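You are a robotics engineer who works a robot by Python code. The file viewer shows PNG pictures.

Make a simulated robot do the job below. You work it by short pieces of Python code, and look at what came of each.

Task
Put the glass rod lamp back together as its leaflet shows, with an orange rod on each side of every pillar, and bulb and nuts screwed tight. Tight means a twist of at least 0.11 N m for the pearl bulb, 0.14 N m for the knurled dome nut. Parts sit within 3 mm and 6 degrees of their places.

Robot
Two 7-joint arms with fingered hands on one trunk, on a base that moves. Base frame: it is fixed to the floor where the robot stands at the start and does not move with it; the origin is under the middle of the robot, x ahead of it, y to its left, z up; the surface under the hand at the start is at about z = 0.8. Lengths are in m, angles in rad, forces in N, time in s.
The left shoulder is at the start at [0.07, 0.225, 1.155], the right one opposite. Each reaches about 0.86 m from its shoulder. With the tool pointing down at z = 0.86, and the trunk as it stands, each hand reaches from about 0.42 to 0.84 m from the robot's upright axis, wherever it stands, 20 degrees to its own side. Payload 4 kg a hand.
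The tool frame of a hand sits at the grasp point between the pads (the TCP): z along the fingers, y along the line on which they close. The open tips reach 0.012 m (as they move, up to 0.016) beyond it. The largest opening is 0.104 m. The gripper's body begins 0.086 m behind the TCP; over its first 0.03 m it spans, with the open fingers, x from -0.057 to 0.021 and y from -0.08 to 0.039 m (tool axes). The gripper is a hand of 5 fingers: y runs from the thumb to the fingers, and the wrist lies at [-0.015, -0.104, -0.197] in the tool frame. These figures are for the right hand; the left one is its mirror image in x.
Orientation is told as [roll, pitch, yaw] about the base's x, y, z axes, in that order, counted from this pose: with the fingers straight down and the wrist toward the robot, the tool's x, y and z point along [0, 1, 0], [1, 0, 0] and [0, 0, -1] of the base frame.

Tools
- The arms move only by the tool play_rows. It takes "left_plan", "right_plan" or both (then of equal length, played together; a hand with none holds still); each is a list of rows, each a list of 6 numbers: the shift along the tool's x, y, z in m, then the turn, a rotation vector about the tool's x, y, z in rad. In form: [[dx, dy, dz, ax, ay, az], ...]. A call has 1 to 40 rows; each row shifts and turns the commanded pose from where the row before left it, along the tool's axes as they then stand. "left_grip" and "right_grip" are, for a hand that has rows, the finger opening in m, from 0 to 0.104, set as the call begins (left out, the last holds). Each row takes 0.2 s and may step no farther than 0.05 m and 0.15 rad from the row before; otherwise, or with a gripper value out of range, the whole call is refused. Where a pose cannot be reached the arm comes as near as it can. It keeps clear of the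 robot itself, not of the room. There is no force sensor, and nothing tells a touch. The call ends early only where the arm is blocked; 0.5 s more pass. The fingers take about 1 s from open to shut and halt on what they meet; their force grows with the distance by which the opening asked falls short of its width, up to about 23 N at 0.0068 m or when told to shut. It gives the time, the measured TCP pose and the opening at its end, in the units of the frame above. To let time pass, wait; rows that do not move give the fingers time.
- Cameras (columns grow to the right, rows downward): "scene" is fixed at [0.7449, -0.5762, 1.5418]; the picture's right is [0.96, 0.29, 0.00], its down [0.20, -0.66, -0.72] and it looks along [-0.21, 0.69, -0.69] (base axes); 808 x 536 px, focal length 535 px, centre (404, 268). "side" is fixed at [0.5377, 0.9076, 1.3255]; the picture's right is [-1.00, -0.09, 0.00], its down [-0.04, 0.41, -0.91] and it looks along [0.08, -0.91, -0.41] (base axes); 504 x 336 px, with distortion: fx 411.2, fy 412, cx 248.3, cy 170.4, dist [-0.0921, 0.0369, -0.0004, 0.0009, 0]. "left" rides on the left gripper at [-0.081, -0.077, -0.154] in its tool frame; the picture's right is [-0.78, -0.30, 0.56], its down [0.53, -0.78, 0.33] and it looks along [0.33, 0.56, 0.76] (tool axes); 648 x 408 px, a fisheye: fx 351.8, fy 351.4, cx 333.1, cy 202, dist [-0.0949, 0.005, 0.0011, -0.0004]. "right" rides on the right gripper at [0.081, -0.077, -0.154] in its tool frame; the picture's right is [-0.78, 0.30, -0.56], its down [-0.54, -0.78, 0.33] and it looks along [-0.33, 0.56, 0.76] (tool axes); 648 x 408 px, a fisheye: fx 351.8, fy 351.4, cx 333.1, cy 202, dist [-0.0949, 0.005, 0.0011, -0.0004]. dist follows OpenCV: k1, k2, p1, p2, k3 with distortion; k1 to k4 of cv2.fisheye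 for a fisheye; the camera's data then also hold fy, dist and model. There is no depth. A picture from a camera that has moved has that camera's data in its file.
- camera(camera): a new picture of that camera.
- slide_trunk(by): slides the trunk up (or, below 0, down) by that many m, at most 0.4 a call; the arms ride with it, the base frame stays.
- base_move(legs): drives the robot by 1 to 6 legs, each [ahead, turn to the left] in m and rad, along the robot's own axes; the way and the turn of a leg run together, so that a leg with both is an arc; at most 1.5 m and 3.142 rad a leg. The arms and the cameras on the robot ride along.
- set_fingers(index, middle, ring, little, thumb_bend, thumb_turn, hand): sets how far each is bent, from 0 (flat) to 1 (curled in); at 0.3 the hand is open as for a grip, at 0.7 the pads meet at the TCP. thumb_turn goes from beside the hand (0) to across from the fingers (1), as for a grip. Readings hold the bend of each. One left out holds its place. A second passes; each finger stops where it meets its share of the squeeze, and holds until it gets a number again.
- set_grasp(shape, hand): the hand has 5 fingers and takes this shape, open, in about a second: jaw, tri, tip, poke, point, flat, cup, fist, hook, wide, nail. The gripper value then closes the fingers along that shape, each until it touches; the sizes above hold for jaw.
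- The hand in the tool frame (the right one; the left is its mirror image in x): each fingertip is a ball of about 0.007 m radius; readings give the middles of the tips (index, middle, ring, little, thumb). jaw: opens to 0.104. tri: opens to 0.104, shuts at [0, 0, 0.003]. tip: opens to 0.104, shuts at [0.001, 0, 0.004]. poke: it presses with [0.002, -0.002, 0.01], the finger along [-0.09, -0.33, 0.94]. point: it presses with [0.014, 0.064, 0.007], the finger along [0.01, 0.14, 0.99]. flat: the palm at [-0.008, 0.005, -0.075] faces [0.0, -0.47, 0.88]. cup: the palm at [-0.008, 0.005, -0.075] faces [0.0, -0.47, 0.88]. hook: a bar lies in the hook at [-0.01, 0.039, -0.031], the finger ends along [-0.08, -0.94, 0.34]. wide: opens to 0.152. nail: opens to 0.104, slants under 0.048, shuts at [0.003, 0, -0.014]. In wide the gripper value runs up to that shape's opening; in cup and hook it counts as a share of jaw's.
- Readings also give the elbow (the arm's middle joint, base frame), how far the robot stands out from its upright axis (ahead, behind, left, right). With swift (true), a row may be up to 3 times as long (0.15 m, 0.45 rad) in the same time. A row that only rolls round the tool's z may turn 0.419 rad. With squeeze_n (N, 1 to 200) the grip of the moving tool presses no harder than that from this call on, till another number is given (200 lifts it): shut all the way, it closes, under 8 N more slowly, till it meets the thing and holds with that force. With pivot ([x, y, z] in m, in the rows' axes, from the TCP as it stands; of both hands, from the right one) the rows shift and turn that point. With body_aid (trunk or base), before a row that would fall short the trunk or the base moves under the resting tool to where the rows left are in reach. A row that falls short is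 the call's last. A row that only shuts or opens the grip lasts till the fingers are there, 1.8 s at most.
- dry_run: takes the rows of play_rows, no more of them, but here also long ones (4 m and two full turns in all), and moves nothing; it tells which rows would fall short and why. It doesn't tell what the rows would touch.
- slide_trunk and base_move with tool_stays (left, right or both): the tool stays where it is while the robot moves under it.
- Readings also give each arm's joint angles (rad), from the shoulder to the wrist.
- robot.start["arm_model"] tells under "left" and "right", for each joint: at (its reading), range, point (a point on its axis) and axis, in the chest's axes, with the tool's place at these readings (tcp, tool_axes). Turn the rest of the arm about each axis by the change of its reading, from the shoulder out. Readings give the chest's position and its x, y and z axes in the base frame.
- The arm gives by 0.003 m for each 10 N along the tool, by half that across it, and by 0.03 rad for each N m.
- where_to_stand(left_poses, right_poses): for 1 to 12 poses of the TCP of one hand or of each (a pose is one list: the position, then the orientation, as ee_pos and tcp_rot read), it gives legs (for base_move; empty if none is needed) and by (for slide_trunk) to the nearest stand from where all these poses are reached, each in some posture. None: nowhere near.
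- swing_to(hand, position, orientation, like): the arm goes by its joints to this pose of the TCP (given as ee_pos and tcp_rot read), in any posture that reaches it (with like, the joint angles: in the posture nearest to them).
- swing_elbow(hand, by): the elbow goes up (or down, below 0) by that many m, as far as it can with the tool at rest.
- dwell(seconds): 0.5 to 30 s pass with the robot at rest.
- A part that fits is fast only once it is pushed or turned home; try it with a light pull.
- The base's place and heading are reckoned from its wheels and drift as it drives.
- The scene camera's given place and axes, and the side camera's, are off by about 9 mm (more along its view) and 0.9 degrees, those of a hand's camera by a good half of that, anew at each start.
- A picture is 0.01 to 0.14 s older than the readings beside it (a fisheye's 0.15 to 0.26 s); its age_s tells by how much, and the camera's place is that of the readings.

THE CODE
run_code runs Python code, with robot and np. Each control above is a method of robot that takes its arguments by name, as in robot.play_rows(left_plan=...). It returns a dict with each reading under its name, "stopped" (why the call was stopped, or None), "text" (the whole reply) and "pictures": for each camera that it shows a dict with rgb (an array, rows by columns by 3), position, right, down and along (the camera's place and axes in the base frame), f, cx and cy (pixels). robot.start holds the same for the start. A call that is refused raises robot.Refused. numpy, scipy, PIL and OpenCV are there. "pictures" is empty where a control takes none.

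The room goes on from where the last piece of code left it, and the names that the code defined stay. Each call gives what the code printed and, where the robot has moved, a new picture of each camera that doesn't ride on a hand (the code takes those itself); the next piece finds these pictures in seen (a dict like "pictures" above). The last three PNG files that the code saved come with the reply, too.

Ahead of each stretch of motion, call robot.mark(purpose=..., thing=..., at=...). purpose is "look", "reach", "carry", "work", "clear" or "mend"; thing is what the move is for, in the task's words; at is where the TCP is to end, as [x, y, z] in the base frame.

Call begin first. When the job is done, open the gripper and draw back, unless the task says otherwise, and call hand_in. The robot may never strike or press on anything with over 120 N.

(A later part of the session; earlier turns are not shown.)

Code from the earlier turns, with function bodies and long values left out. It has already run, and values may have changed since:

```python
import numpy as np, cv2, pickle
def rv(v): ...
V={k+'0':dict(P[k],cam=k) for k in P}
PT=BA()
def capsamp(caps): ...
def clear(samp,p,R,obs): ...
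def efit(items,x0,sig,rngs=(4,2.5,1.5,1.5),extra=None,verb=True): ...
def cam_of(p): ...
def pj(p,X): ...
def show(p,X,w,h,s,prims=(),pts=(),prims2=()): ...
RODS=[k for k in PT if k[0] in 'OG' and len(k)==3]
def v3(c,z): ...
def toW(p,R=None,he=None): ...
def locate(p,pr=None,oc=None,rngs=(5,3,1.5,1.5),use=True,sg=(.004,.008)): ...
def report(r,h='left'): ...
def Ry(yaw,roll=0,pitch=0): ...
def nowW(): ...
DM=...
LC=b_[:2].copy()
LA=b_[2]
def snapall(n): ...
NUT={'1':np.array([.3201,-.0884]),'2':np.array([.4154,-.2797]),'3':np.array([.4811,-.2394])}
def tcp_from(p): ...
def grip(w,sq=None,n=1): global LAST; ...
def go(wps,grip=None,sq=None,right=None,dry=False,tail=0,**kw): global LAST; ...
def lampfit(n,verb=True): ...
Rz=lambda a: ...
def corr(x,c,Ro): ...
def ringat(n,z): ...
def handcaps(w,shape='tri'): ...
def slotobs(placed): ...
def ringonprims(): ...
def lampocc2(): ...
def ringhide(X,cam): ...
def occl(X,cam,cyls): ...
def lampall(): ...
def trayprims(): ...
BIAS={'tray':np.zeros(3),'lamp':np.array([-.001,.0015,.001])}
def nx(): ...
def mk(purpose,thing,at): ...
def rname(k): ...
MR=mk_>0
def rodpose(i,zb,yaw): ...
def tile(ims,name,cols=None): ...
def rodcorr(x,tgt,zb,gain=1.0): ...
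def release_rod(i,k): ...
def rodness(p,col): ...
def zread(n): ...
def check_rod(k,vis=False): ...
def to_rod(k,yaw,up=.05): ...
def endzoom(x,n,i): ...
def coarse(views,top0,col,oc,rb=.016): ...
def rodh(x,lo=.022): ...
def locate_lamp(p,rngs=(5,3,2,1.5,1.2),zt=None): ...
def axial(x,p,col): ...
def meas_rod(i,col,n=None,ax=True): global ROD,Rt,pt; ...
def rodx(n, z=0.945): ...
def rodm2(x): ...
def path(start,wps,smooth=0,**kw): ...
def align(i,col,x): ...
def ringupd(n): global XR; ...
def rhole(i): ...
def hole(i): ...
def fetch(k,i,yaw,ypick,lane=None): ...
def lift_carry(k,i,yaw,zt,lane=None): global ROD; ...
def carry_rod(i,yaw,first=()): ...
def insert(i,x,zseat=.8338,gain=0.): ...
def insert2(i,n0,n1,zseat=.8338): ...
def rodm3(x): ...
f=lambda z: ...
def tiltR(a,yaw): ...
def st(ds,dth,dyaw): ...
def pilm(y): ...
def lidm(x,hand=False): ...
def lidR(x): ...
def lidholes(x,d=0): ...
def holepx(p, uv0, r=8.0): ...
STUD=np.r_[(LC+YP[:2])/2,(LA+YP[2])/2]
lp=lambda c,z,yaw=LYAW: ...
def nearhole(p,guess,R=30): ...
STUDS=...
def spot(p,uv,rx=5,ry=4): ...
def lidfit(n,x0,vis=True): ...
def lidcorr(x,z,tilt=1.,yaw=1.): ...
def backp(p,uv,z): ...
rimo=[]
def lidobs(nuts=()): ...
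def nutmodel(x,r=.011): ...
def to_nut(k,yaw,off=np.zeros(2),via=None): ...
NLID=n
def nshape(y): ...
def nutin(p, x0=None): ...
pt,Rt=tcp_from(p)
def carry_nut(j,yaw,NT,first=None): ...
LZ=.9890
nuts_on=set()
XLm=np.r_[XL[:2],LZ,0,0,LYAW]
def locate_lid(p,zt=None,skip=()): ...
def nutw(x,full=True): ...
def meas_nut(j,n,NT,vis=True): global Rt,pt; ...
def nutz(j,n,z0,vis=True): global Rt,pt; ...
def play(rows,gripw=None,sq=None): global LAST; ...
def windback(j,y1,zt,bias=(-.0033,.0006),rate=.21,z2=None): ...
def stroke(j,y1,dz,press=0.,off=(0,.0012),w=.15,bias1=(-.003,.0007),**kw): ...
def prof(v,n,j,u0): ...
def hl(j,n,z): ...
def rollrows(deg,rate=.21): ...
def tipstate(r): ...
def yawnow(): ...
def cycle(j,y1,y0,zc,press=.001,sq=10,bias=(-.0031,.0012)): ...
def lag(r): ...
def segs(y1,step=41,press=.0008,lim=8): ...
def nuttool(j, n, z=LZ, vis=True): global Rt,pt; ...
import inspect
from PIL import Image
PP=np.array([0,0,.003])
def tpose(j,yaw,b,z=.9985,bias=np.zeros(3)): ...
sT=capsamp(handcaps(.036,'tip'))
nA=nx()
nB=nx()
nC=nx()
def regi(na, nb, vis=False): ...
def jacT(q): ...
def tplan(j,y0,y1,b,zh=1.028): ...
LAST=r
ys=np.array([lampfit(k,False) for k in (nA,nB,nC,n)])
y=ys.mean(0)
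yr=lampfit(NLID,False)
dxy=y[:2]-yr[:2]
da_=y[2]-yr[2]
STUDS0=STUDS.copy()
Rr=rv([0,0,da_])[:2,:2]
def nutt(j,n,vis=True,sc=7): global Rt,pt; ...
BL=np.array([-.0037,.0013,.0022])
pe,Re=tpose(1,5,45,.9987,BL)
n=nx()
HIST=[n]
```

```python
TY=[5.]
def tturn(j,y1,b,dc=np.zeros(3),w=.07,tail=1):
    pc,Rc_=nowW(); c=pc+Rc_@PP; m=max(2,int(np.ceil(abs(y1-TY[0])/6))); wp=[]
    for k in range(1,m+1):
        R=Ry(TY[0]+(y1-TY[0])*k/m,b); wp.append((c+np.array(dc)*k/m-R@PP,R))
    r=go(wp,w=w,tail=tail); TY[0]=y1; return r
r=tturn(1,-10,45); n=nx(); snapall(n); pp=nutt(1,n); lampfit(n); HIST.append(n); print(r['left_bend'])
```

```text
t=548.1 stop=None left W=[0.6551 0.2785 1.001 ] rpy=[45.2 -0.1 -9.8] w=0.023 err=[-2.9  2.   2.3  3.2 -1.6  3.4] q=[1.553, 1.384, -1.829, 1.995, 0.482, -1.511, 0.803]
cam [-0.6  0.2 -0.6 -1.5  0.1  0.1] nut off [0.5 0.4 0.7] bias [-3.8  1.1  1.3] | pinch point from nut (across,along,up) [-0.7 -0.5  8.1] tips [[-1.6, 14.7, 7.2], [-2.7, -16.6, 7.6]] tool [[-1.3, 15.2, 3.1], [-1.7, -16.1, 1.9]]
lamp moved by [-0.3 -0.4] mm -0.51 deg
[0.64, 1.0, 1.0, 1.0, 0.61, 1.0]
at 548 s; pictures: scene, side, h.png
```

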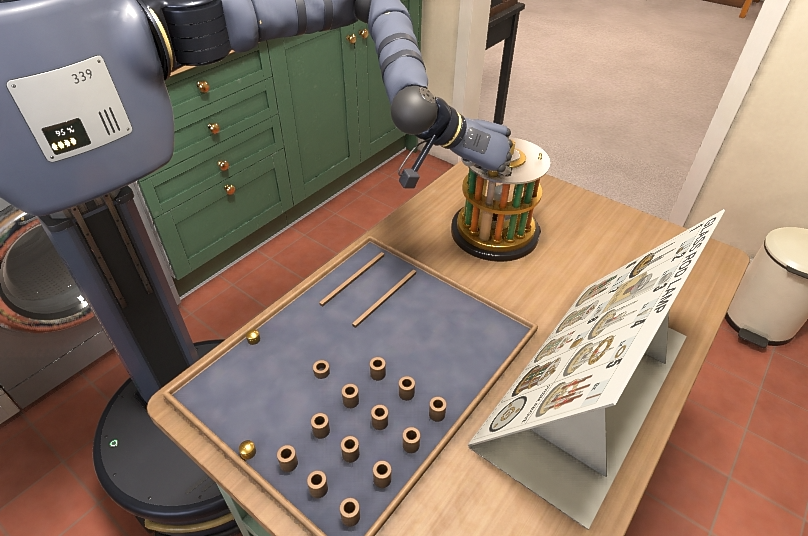

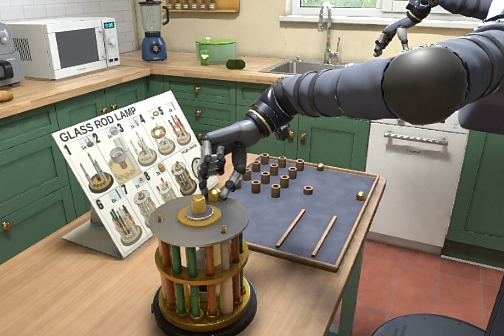

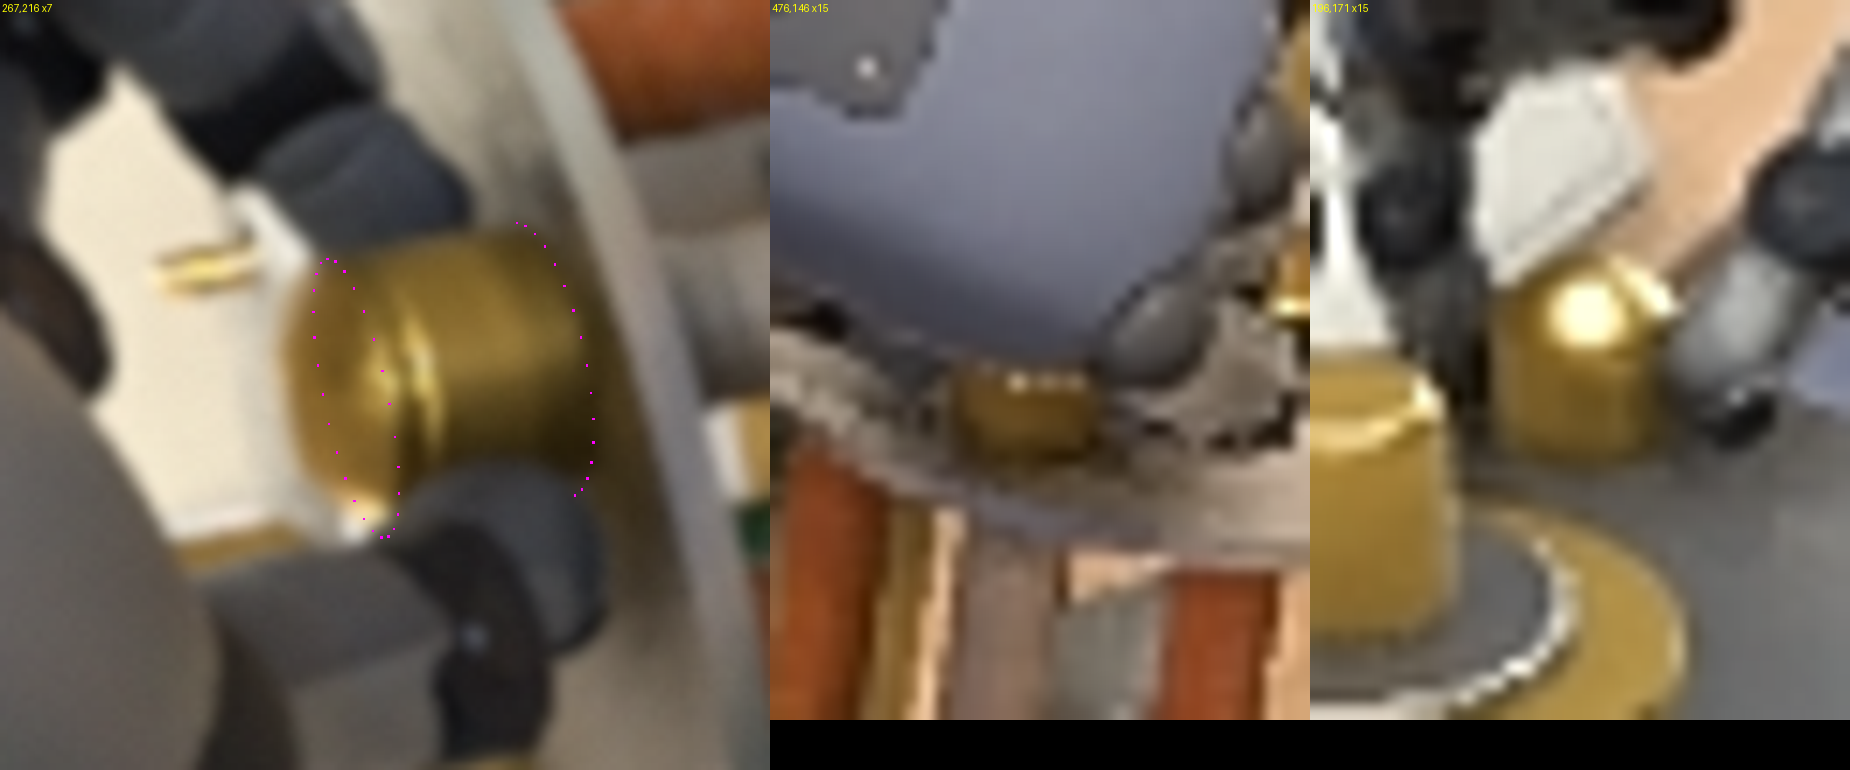

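```python
r=tturn(1,-25,45); n=nx(); snapall(n); pp=nutt(1,n); lampfit(n); HIST.append(n); print(r['left_bend'])
```

```text
t=549.7 stop=None left W=[0.6526 0.2784 1.0011] rpy=[ 44.9  -0.  -24.8] w=0.0188 err=[-4.8  1.7  2.4 -2.3  1.   4.2] q=[1.541, 1.529, -1.824, 2.08, 0.419, -1.251, 0.625]
cam [-1.2  2.   0.   0.5  0.1  0.4] nut off [0.  0.7 0.6] bias [-4.4  2.1  2.2] | pinch point from nut (across,along,up) [-0.3 -0.7  9.1] tips [[-0.2, 13.7, 8.9], [-2.7, -14.4, 9.7]] tool [[-0.1, 14.4, 3.2], [-1.3, -13.7, 0.8]]
lamp moved by [-0.4 -0.4] mm -0.48 deg
[0.64, 1.0, 1.0, 1.0, 0.63, 1.0]
at 550 s; pictures: scene, side, h.png
```

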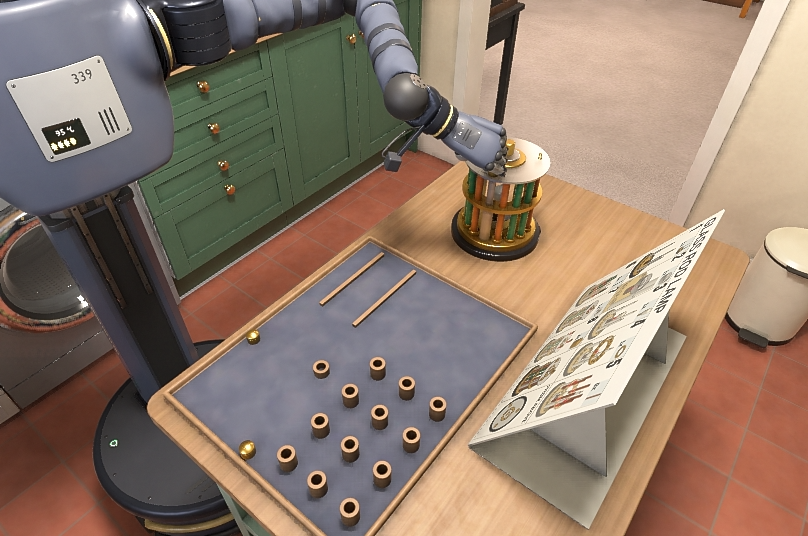

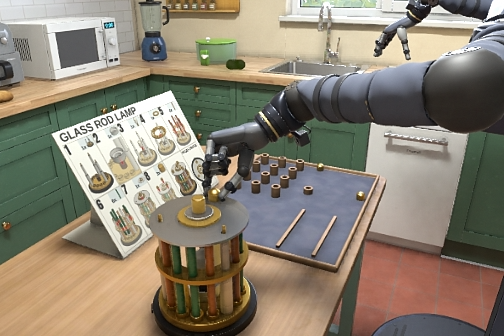

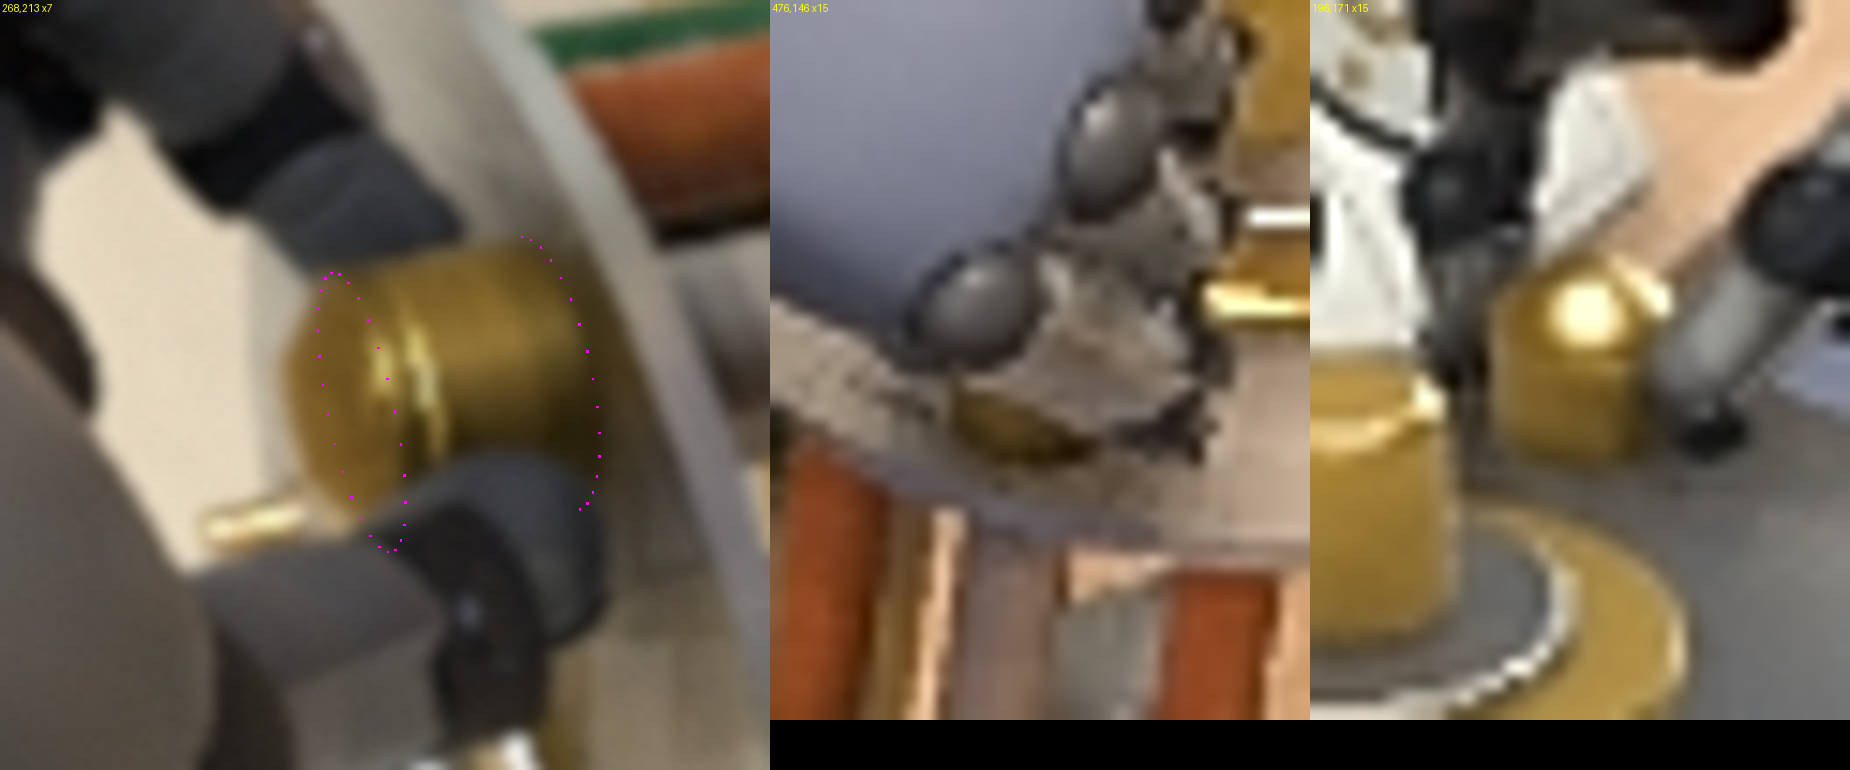

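```python
r=tturn(1,-43,45); n=nx(); snapall(n); pp=nutt(1,n); lampfit(n); HIST.append(n); print(r['left_bend'])
```

```text
t=551.3 stop=None left W=[0.6519 0.2747 1.0021] rpy=[ 45.    0.  -43.1] w=0.0188 err=[-5.  -2.4  3.4  0.2  1.  -1.6] q=[1.525, 1.688, -1.806, 2.115, 0.442, -0.894, 0.358]
cam [-0.4  0.7 -0.3 -1.1  0.3  0.1] nut off [-0.1  0.6  0.3] bias [-6.4 -2.5  2.1] | pinch point from nut (across,along,up) [-5.   1.   9.3] tips [[-6.1, 12.6, 9.6], [-7.8, -14.1, 8.8]] tool [[-0.6, 11.6, 2.0], [-2.3, -15.1, 1.3]]
lamp moved by [-0.3 -0.3] mm -0.36 deg
[0.67, 1.0, 1.0, 1.0, 0.63, 1.0]
at 551 s; pictures: scene, side, h.png
```

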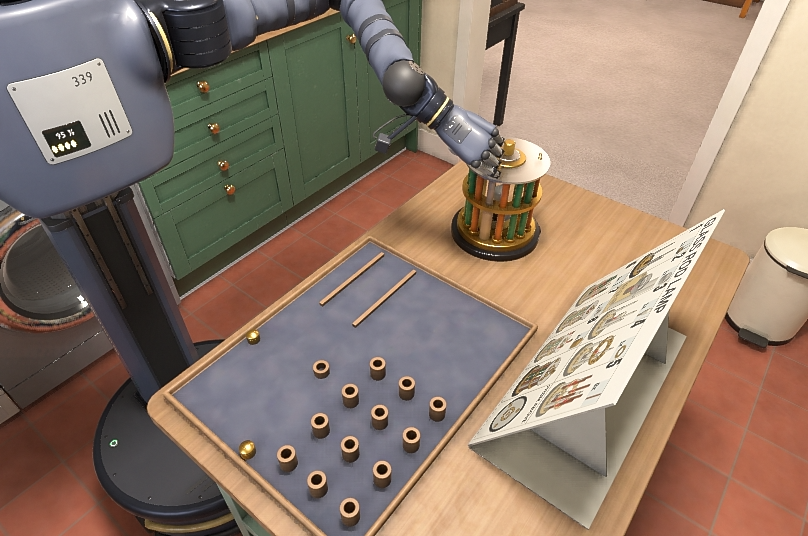

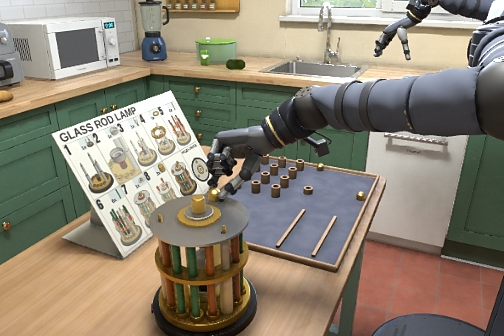

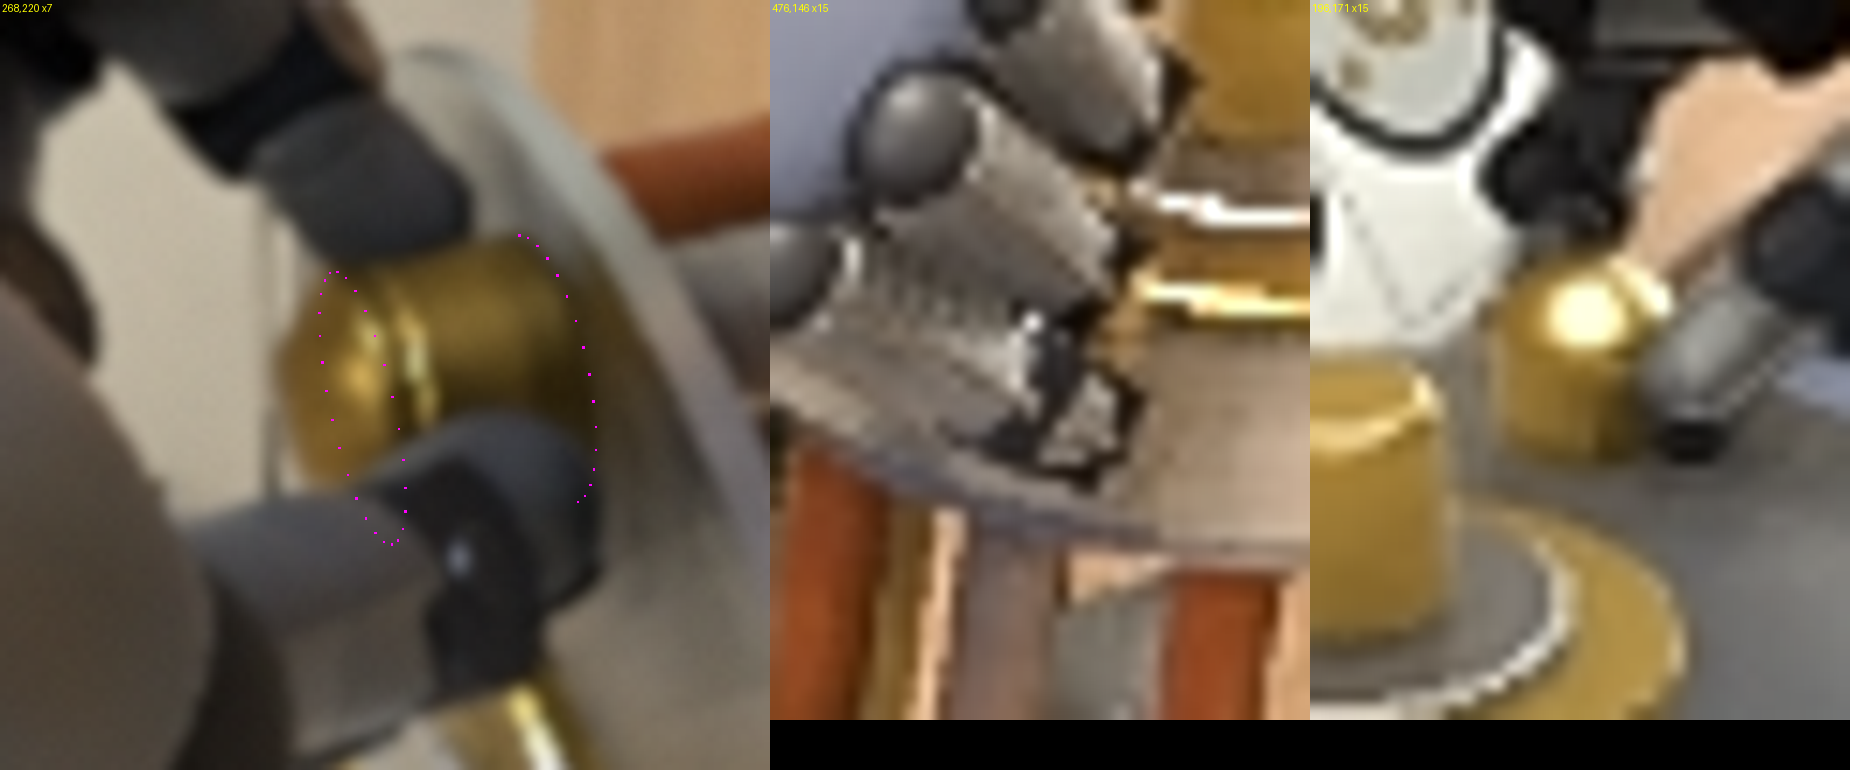

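```python
mk('clear','knurled dome nut',v3(STUDS[1],1.06))
r=grip(.038,n=2); n=nx(); snapall(n); pp=nutt(1,n); lampfit(n); print(hl(1,n,.989))
```

```text
t=553.0 stop=None left W=[0.6541 0.2797 1.0003] rpy=[ 45.    0.  -42.8] w=0.0383 err=[-2.8  2.6  1.6  0.9  0.3  3.4] q=[1.527, 1.689, -1.805, 2.108, 0.44, -0.887, 0.354]
  tips [[0.0004, 0.0259, 0.0039], [0.0092, -0.0038, -0.0484], [0.0256, -0.0077, -0.0555], [0.0359, -0.0079, -0.0612], [0.0004, -0.0277, 0.0023]] [0.55, 0.93, 0.95, 0.96, 0.55, 1.0]
cam [ 0.   0.7 -0.3 -1.3  0.   0.1] nut off [0.3 0.1 0.7] bias [-2.8  2.4  1.5] | pinch point from nut (across,along,up) [ 1.1 -0.2  8.3] tips [[2.0, 25.7, 8.0], [0.9, -27.9, 9.1]] tool [[0.4, 25.9, 3.9], [0.4, -27.7, 2.3]]
lamp moved by [-0.3 -0.3] mm -0.49 deg
[[495.16, 169.69], [214.46, 191.91]]
at 553 s; pictures: scene, side, h.png
```

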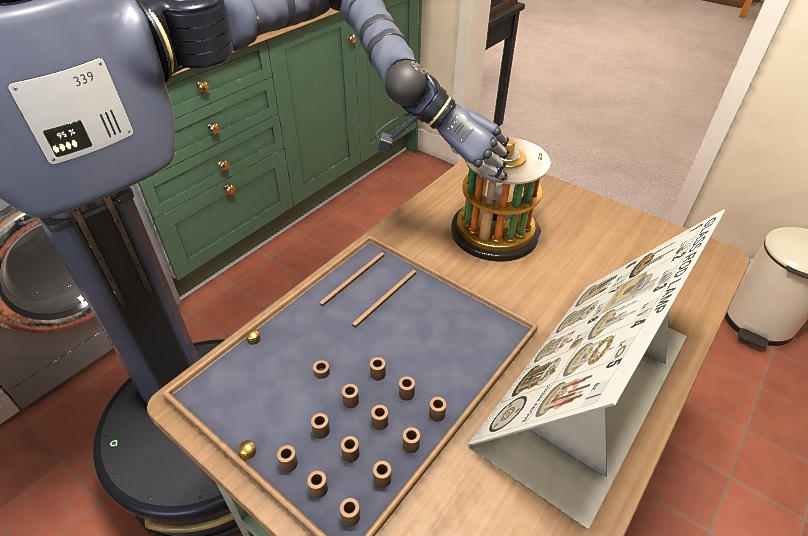

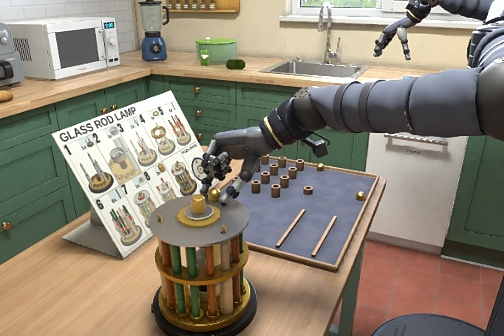

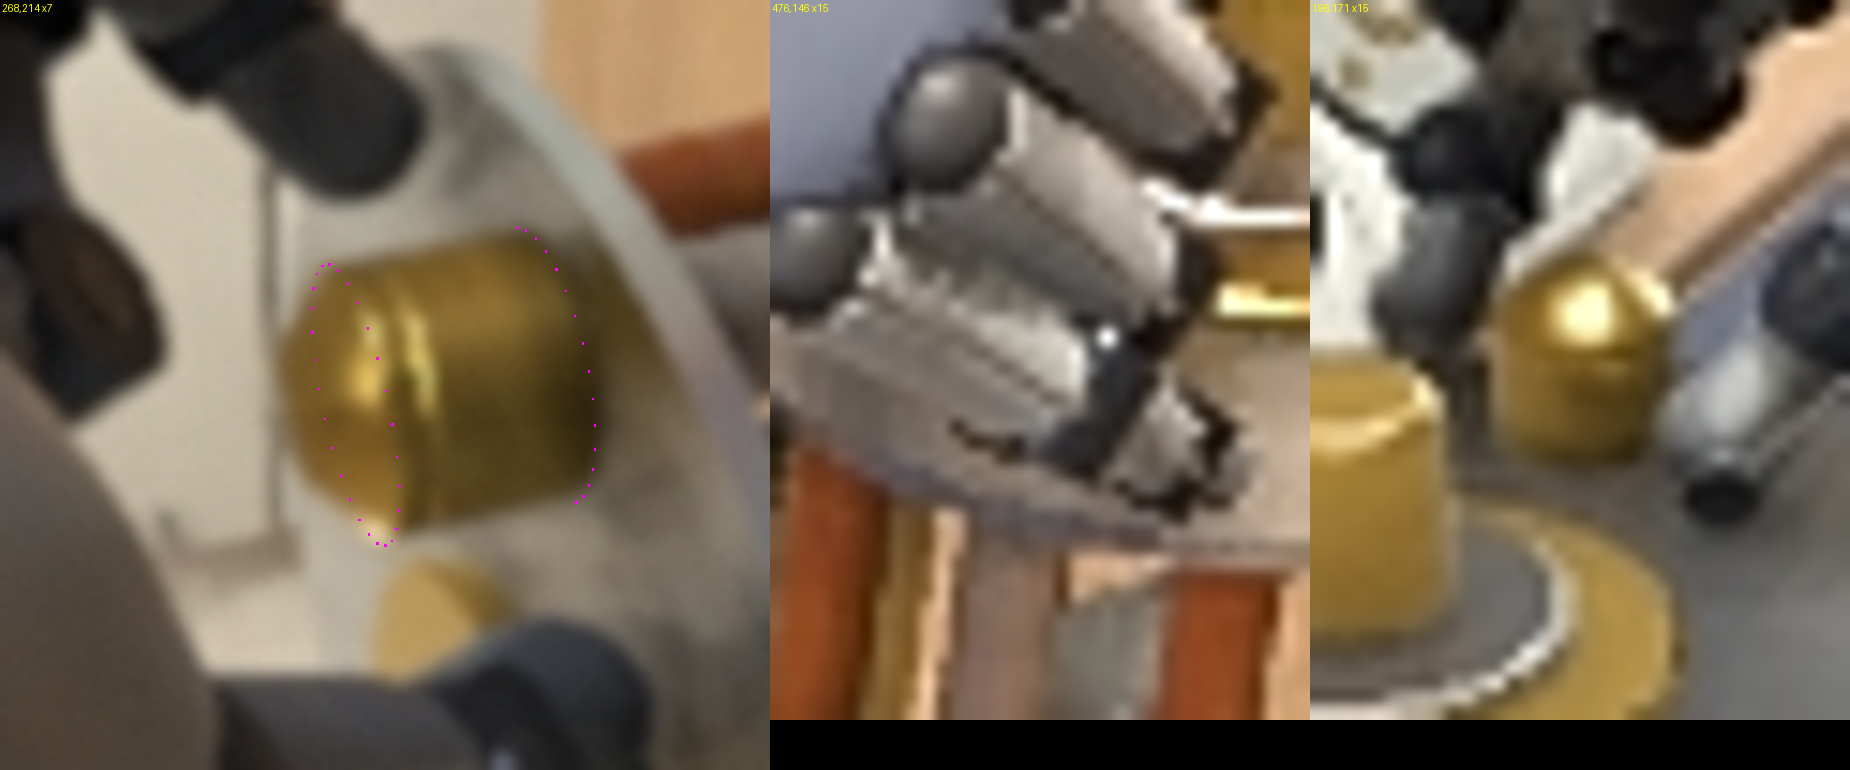

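```python
nuts_on.add(1)
pc,Rc_=nowW(); Rg=Ry(-11); g2=v3(NUT['2']+.002*np.array([.363,.932]),.8205)-BIAS['tray']; mk('reach','knurled dome nut',g2)
wps=[(pc+[-.004,-.004,.016],Rc_,.012),(pc+[-.02,-.025,.04],Ry(-41,42),.03),(v3([.59,.14],1.035),Ry(-32,26)),(v3([.54,-.08],.97),Ry(-20,10)),(g2+[.01,.02,.085],Rg),(g2+[0,0,.045],Rg,.02)]
P=go(wps,v=.045,w=.14,tail=1,dry=True)
obs=lidobs([1])+[('lid',*STUD[:2],.0825,.989)]
print(min([clear(sT,*toW(*q),obs) for q in P]))
go(wps,v=.045,w=.14)
r=robot.set_grasp(shape='tri',hand='left'); LAST=r; report(r)
n=nx(); snapall(n); Image.fromarray(V['left'+n]['rgb']).resize((1296,816)).save('l.png')
```

```text
20 rows every row is in reach
(0.0035, 't3', 'nut')
t=557.4 stop=None left W=[ 0.415  -0.2738  0.868 ] rpy=[  0.   -0.  -11.3] w=0.0382 err=[-2.9  2.3  3.5  0.8 -0.2 -5.1] q=[1.255, 0.08, -1.749, 1.621, 0.627, -1.599, 1.911]
t=558.3 stop=None left W=[ 0.4152 -0.2739  0.8682] rpy=[  0.   -0.  -11.3] w=0.0956 err=[-2.7  2.2  3.7  0.8 -0.2 -5.1] q=[1.255, 0.08, -1.749, 1.621, 0.627, -1.599, 1.911]
at 558 s; pictures: scene, side, l.png
```

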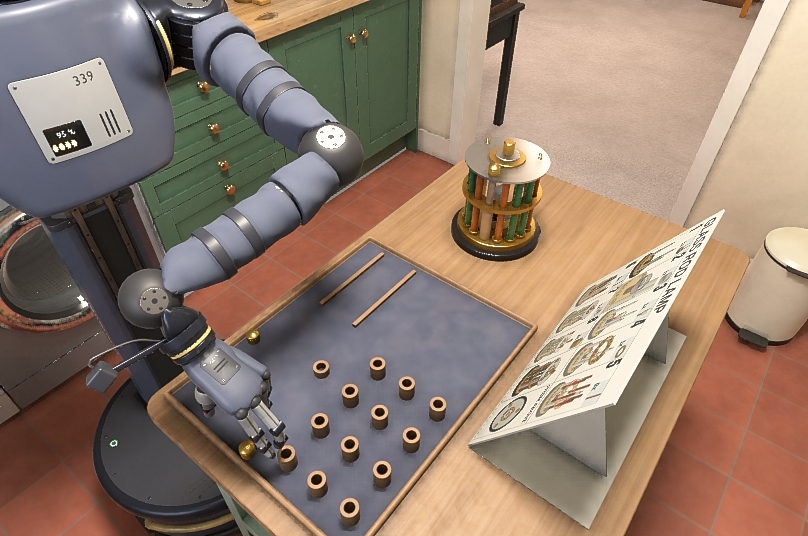

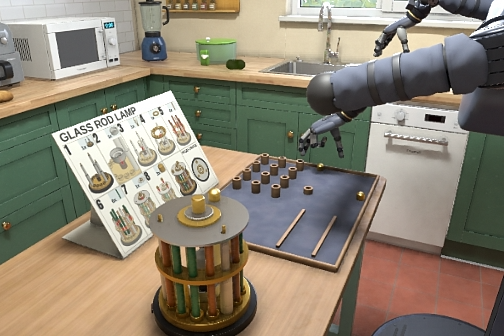

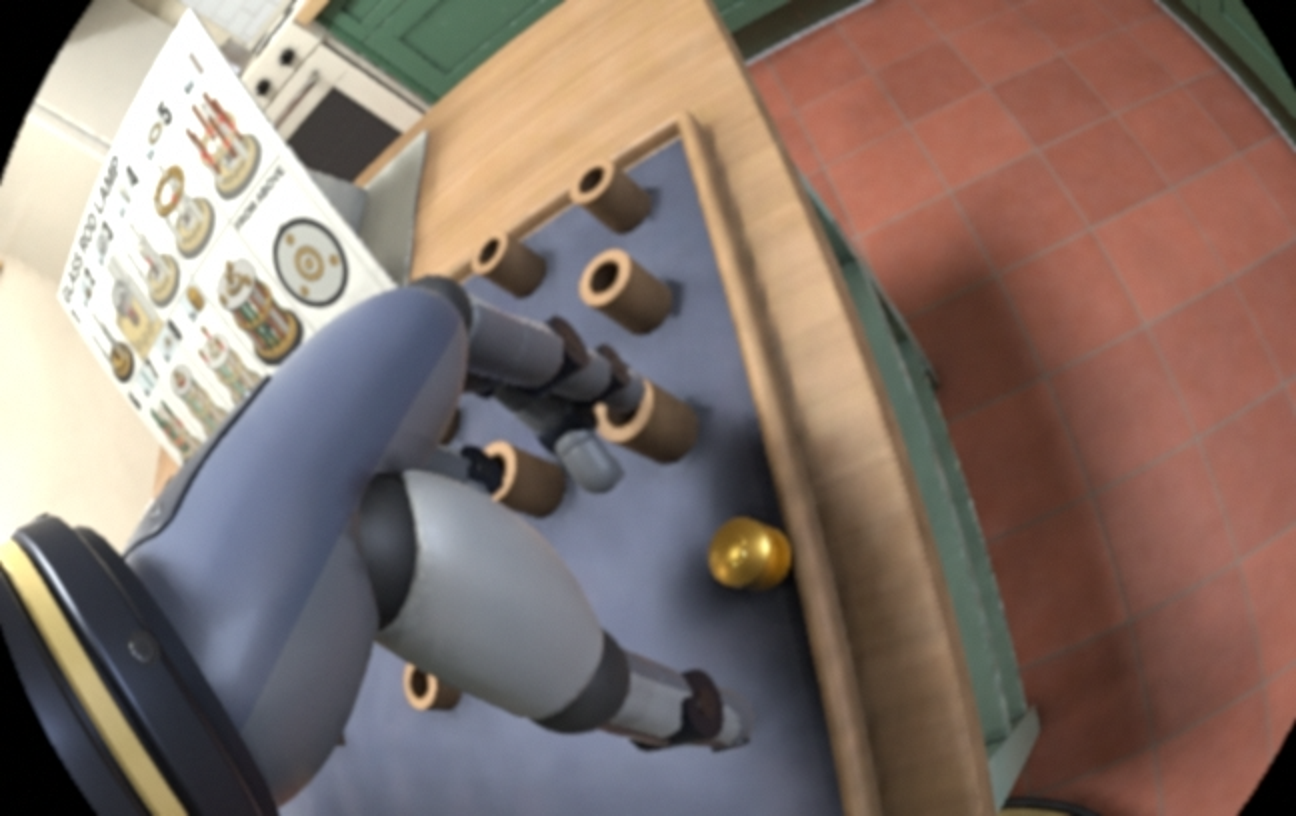

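```python
def see_nut(k,n):
    global pt,Rt
    p=V['left'+n]; p['mask']=MR; pr,oc=trayprims(); x,sd=locate(p,pr,oc,use=False,sg=(.002,.002)); pt,Rt=tcp_from(p); q=dict(p,mask=None)
    y,sd=efit([(q,lambda y:(*cam_of(q),nshape(y)),None)],np.r_[NUT[k],.011,.0152],[.003,.003,.0001,.0002],(6,4,2.5,1.5,1.2))
    b=pt-nowW()[0]; print('cam',np.round(1000*x,1),'nut',np.round(y,4),'vs',NUT[k],'bias',np.round(1000*b,1))
    uv=pj(p,v3(y[:2],.816)[None])[0]
    tile([show(q,uv,90,90,8,nshape(y)),show(p,(300,190),330,330,2.2,pr)],'h.png'); return y[:2],b
yn,b=see_nut('2',n)
print(sorted([(round(np.linalg.norm(PT[k][:2]-yn),3),k,np.round(PT[k][:2],3).tolist()) for k in RODS])[:2]); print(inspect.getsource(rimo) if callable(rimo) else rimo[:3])
```

```text
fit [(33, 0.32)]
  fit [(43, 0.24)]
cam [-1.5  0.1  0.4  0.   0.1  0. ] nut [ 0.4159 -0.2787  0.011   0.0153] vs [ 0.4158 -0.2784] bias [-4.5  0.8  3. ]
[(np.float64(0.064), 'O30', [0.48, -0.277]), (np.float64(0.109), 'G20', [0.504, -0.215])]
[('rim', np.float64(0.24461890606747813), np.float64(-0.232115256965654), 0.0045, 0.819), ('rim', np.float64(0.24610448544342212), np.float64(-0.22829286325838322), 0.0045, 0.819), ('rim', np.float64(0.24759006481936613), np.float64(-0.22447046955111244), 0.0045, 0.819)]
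at 558 s; pictures: h.png
```

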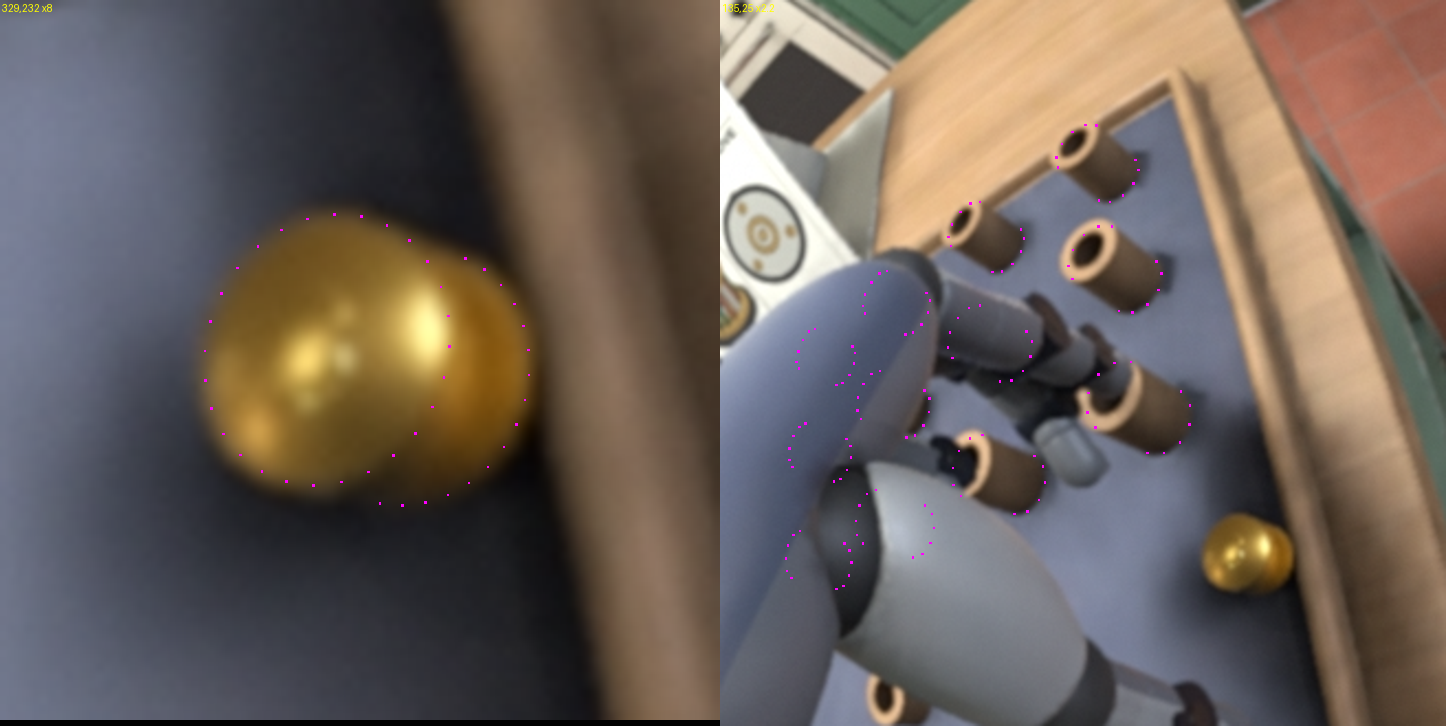

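```python
NUT['2']=yn; o2=.002*np.array([.363,.932]); BT=np.array([-.004,.0006,.0025])
sO=capsamp(handcaps(.029,'tri')); obs=rimo+[('hold',*PT[k][:2],DM['hr'],.8345) for k in RODS]+[('nut',*yn,.011,.824)]
for oo in (0,.001,.002): print(oo,clear(sO,v3(yn+oo*np.array([.363,.932]),.822),Rg,rimo),clear(sO,v3(yn+oo*np.array([.363,.932]),.822),Rg,obs))
g2=v3(yn+o2,.822)-BT
go([(g2+[0,0,.034],Rg,.006),(g2+[0,0,.021],Rg,.006)],grip=.030,v=.006,tail=1); n=nx(); snapall(n); yn,b=see_nut('2',n); print(tipstate(LAST))
```

```text
0 (0.0022, 'i3', 'rim') (0.0022, 'i3', 'rim')
0.001 (0.0032, 'i3', 'rim') (0.0032, 'i3', 'rim')
0.002 (0.0042, 'i3', 'rim') (0.0032, 't3', 'nut')
t=562.1 stop=None left W=[ 0.4186 -0.2755  0.8419] rpy=[  0.    0.1 -11.3] w=0.0301 err=[-2.   1.9  1.4  1.   0.8 -5.1] q=[1.213, 0.072, -1.772, 1.566, 0.586, -1.553, 1.909]
  fit [(33, 0.15)]
  fit [(36, 0.2)]
cam [ 0.6 -0.3  0.3 -0.1  0.   0.6] nut [ 0.4163 -0.279   0.011   0.0153] vs [ 0.4159 -0.2787] bias [-3.2  0.7  0.7]
[[-8.6, 22.3, 4.2], [8.5, 21.4, 3.6], [-0.4, -22.6, 3.5]]
at 562 s; pictures: scene, side, h.png
```

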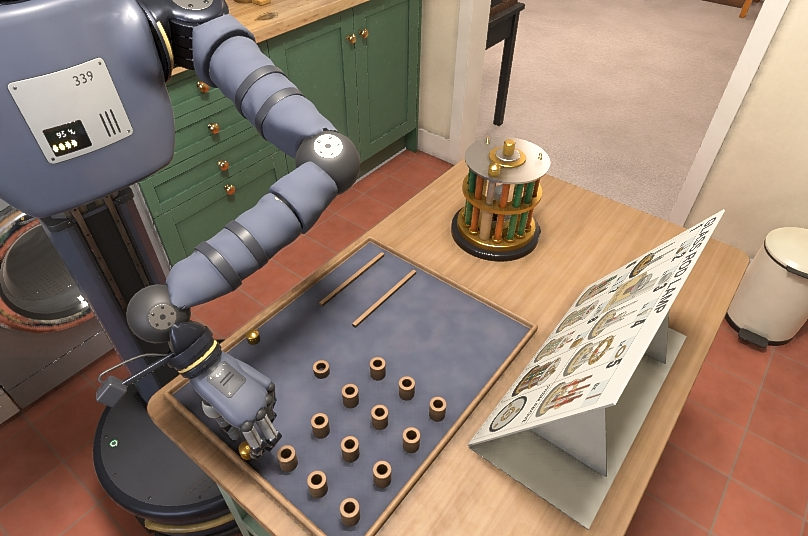

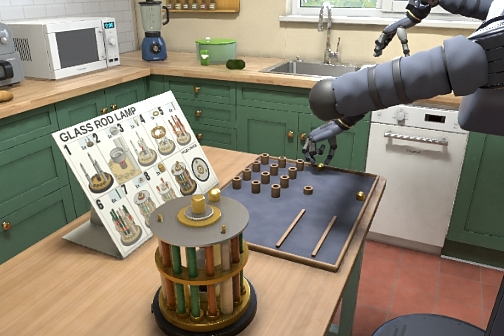

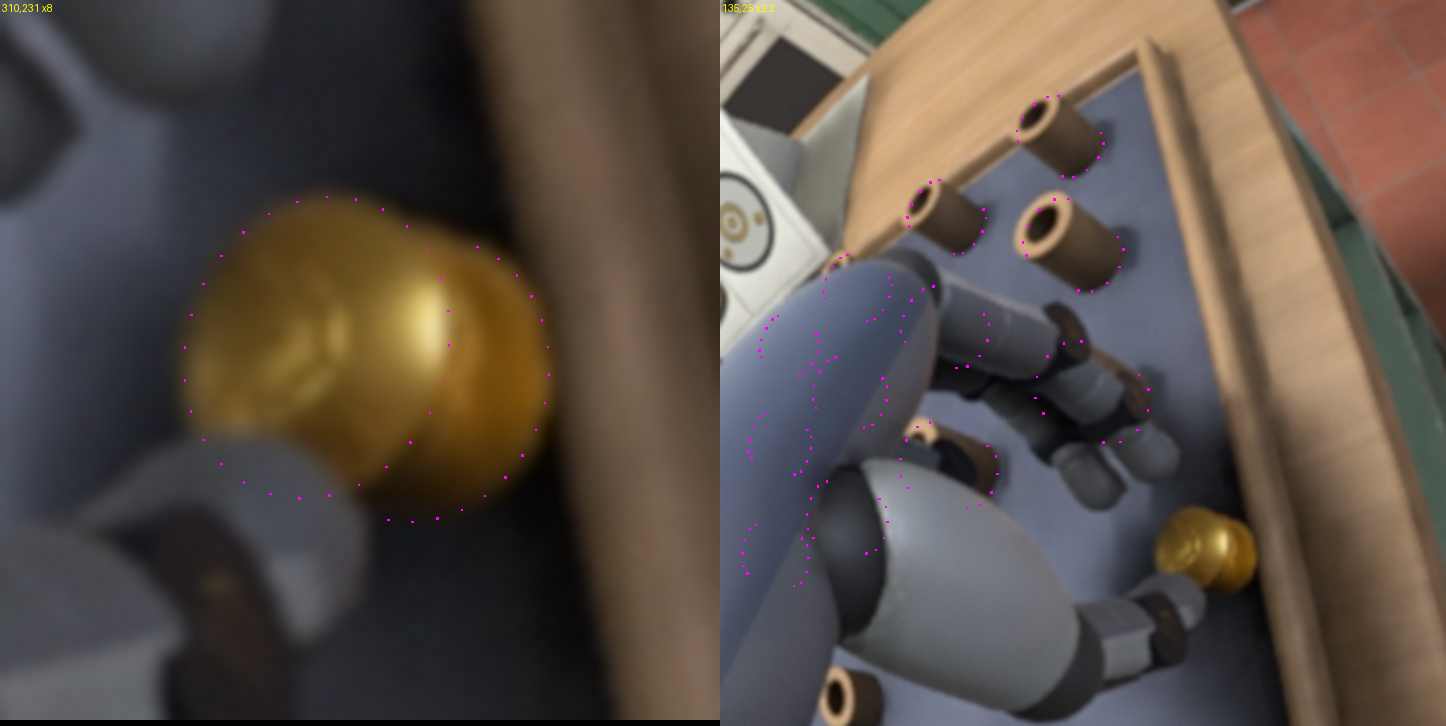

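```python
BT=np.array([-.0031,.0007,.0009]); g2=v3(yn+.0008*np.array([.363,.932]),.8217)-BT
go([(g2+[0,0,.006],Rg,.007),(g2,Rg,.005)],v=.007)
r=grip(0,8,n=2); n=nx(); snapall(n); y2,b=see_nut('2',n); print(tipstate(r),zread(n),'nut in tool',np.round(1000*(v3(y2,.808)-pt)@Rt,1))
```

```text
t=563.4 stop=None left W=[ 0.4169 -0.2773  0.8225] rpy=[  0.   -0.  -11.3] w=0.0295 err=[-2.8  1.6  1.7  0.8 -0.2 -5.1] q=[1.189, 0.054, -1.803, 1.52, 0.565, -1.515, 1.925]
t=564.7 stop=None left W=[ 0.417  -0.2771  0.8226] rpy=[  0.   -0.  -11.3] w=0.0136 err=[-2.7  1.8  1.8  0.8 -0.2 -5.1] q=[1.189, 0.056, -1.803, 1.522, 0.567, -1.515, 1.925]
  tips [[-0.0098, 0.013, 0.0037], [0.0087, 0.0126, 0.0041], [0.0247, -0.0074, -0.0569], [0.0363, -0.0076, -0.0625], [0.0008, -0.0174, 0.0035]] [0.65, 0.67, 0.96, 0.97, 0.63, 1.0]
  fit [(37, 0.2)]
  fit [(33, 0.32)]
cam [ 0.4 -0.5 -2.3 -0.8  0.1  0.4] nut [ 0.4155 -0.2781  0.011   0.0153] vs [ 0.4159 -0.2787] bias [-1.7  1.1  0.8]
[[-9.8, 13.0, 3.7], [8.7, 12.6, 4.1], [0.8, -17.4, 3.5]] 0.823038042855808 nut in tool [-0.7 -2.4 13.6]
at 565 s; pictures: scene, side, h.png
```

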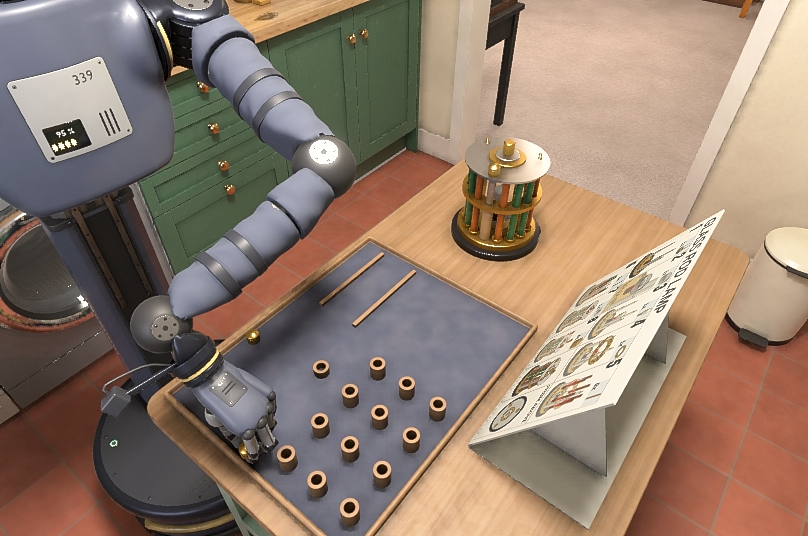

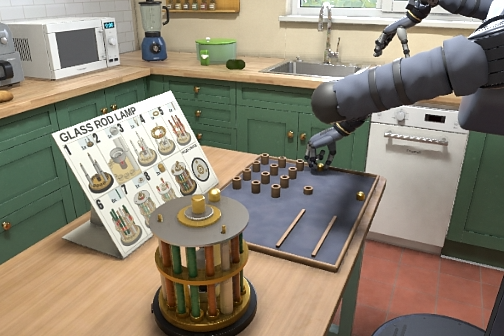

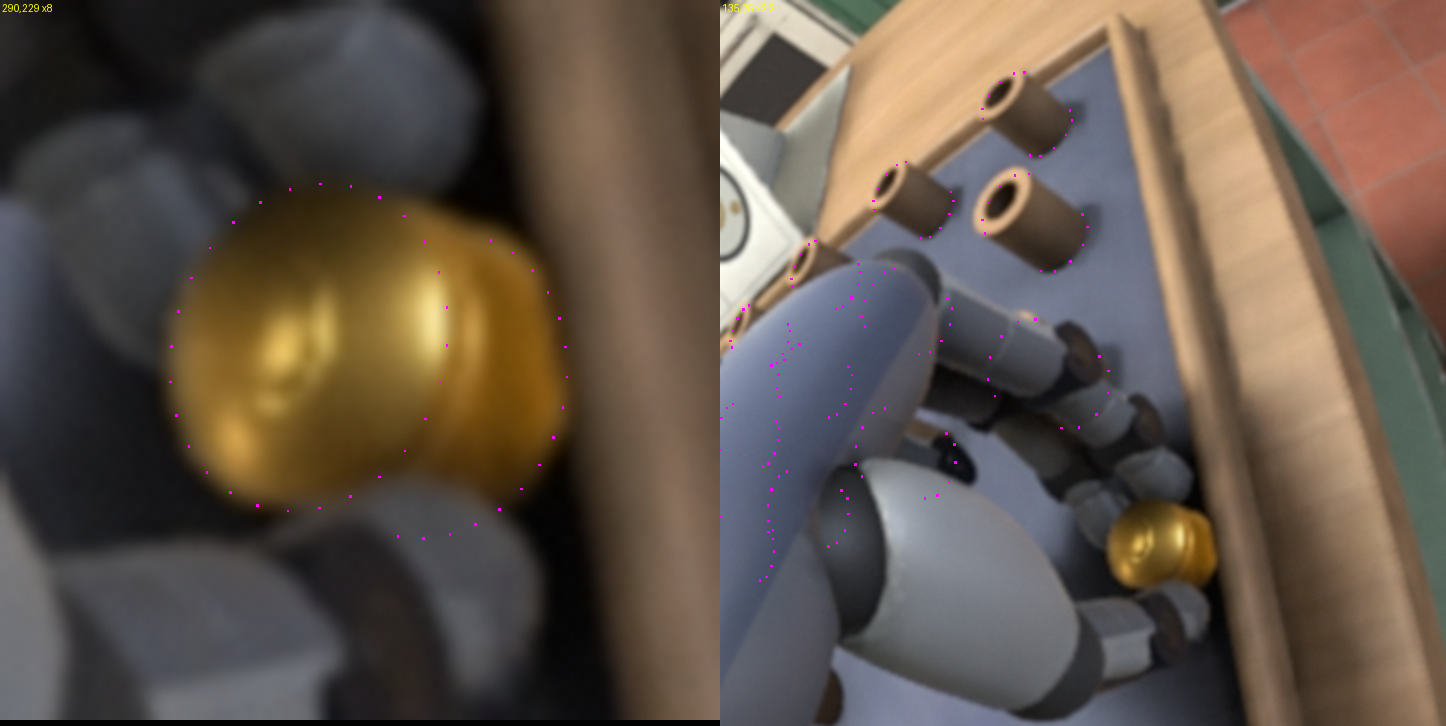

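```python
NT=np.array([-.0004,-.0008,.0145]); BIAS['lamp']=np.array([-.002,.001,.0018])
n=carry_nut(0,143,NT); print(LAST['text'].split('left joints allow')[1][:60]); x=meas_nut(0,n,NT)
```

```text
t=570.9 stop=None left W=[0.6212 0.3872 1.0203] rpy=[ -0.    0.1 142.9] w=0.0119 err=[-2.7  1.9  1.1 -0.6 -2.2 -1.9] q=[2.033, 1.216, -2.316, 1.178, 1.632, -1.963, 2.806]
 a turn about the tool's z of: [5.411, -0.349]
trunk travel 
  fit [(34, 0.18)]
  fit [(35, 0.25), (22, 0.21), (20, 0.28)]
hand nut-stud [-0.5  2.2] zb 1.0063 tilt [-0.4  0.3] in tool [-0.9 -0.6 14.5]
all nut-stud [0.2 2.1] zb 1.0071 tilt [-1.  1.] in tool [-1.3 -1.3 13.7]
cam [-0.9  1.1  0.  -0.2  0.3 -0.1] bias [-2.7  2.6  1.6]
at 571 s; pictures: scene, side, h.png, l.png
```

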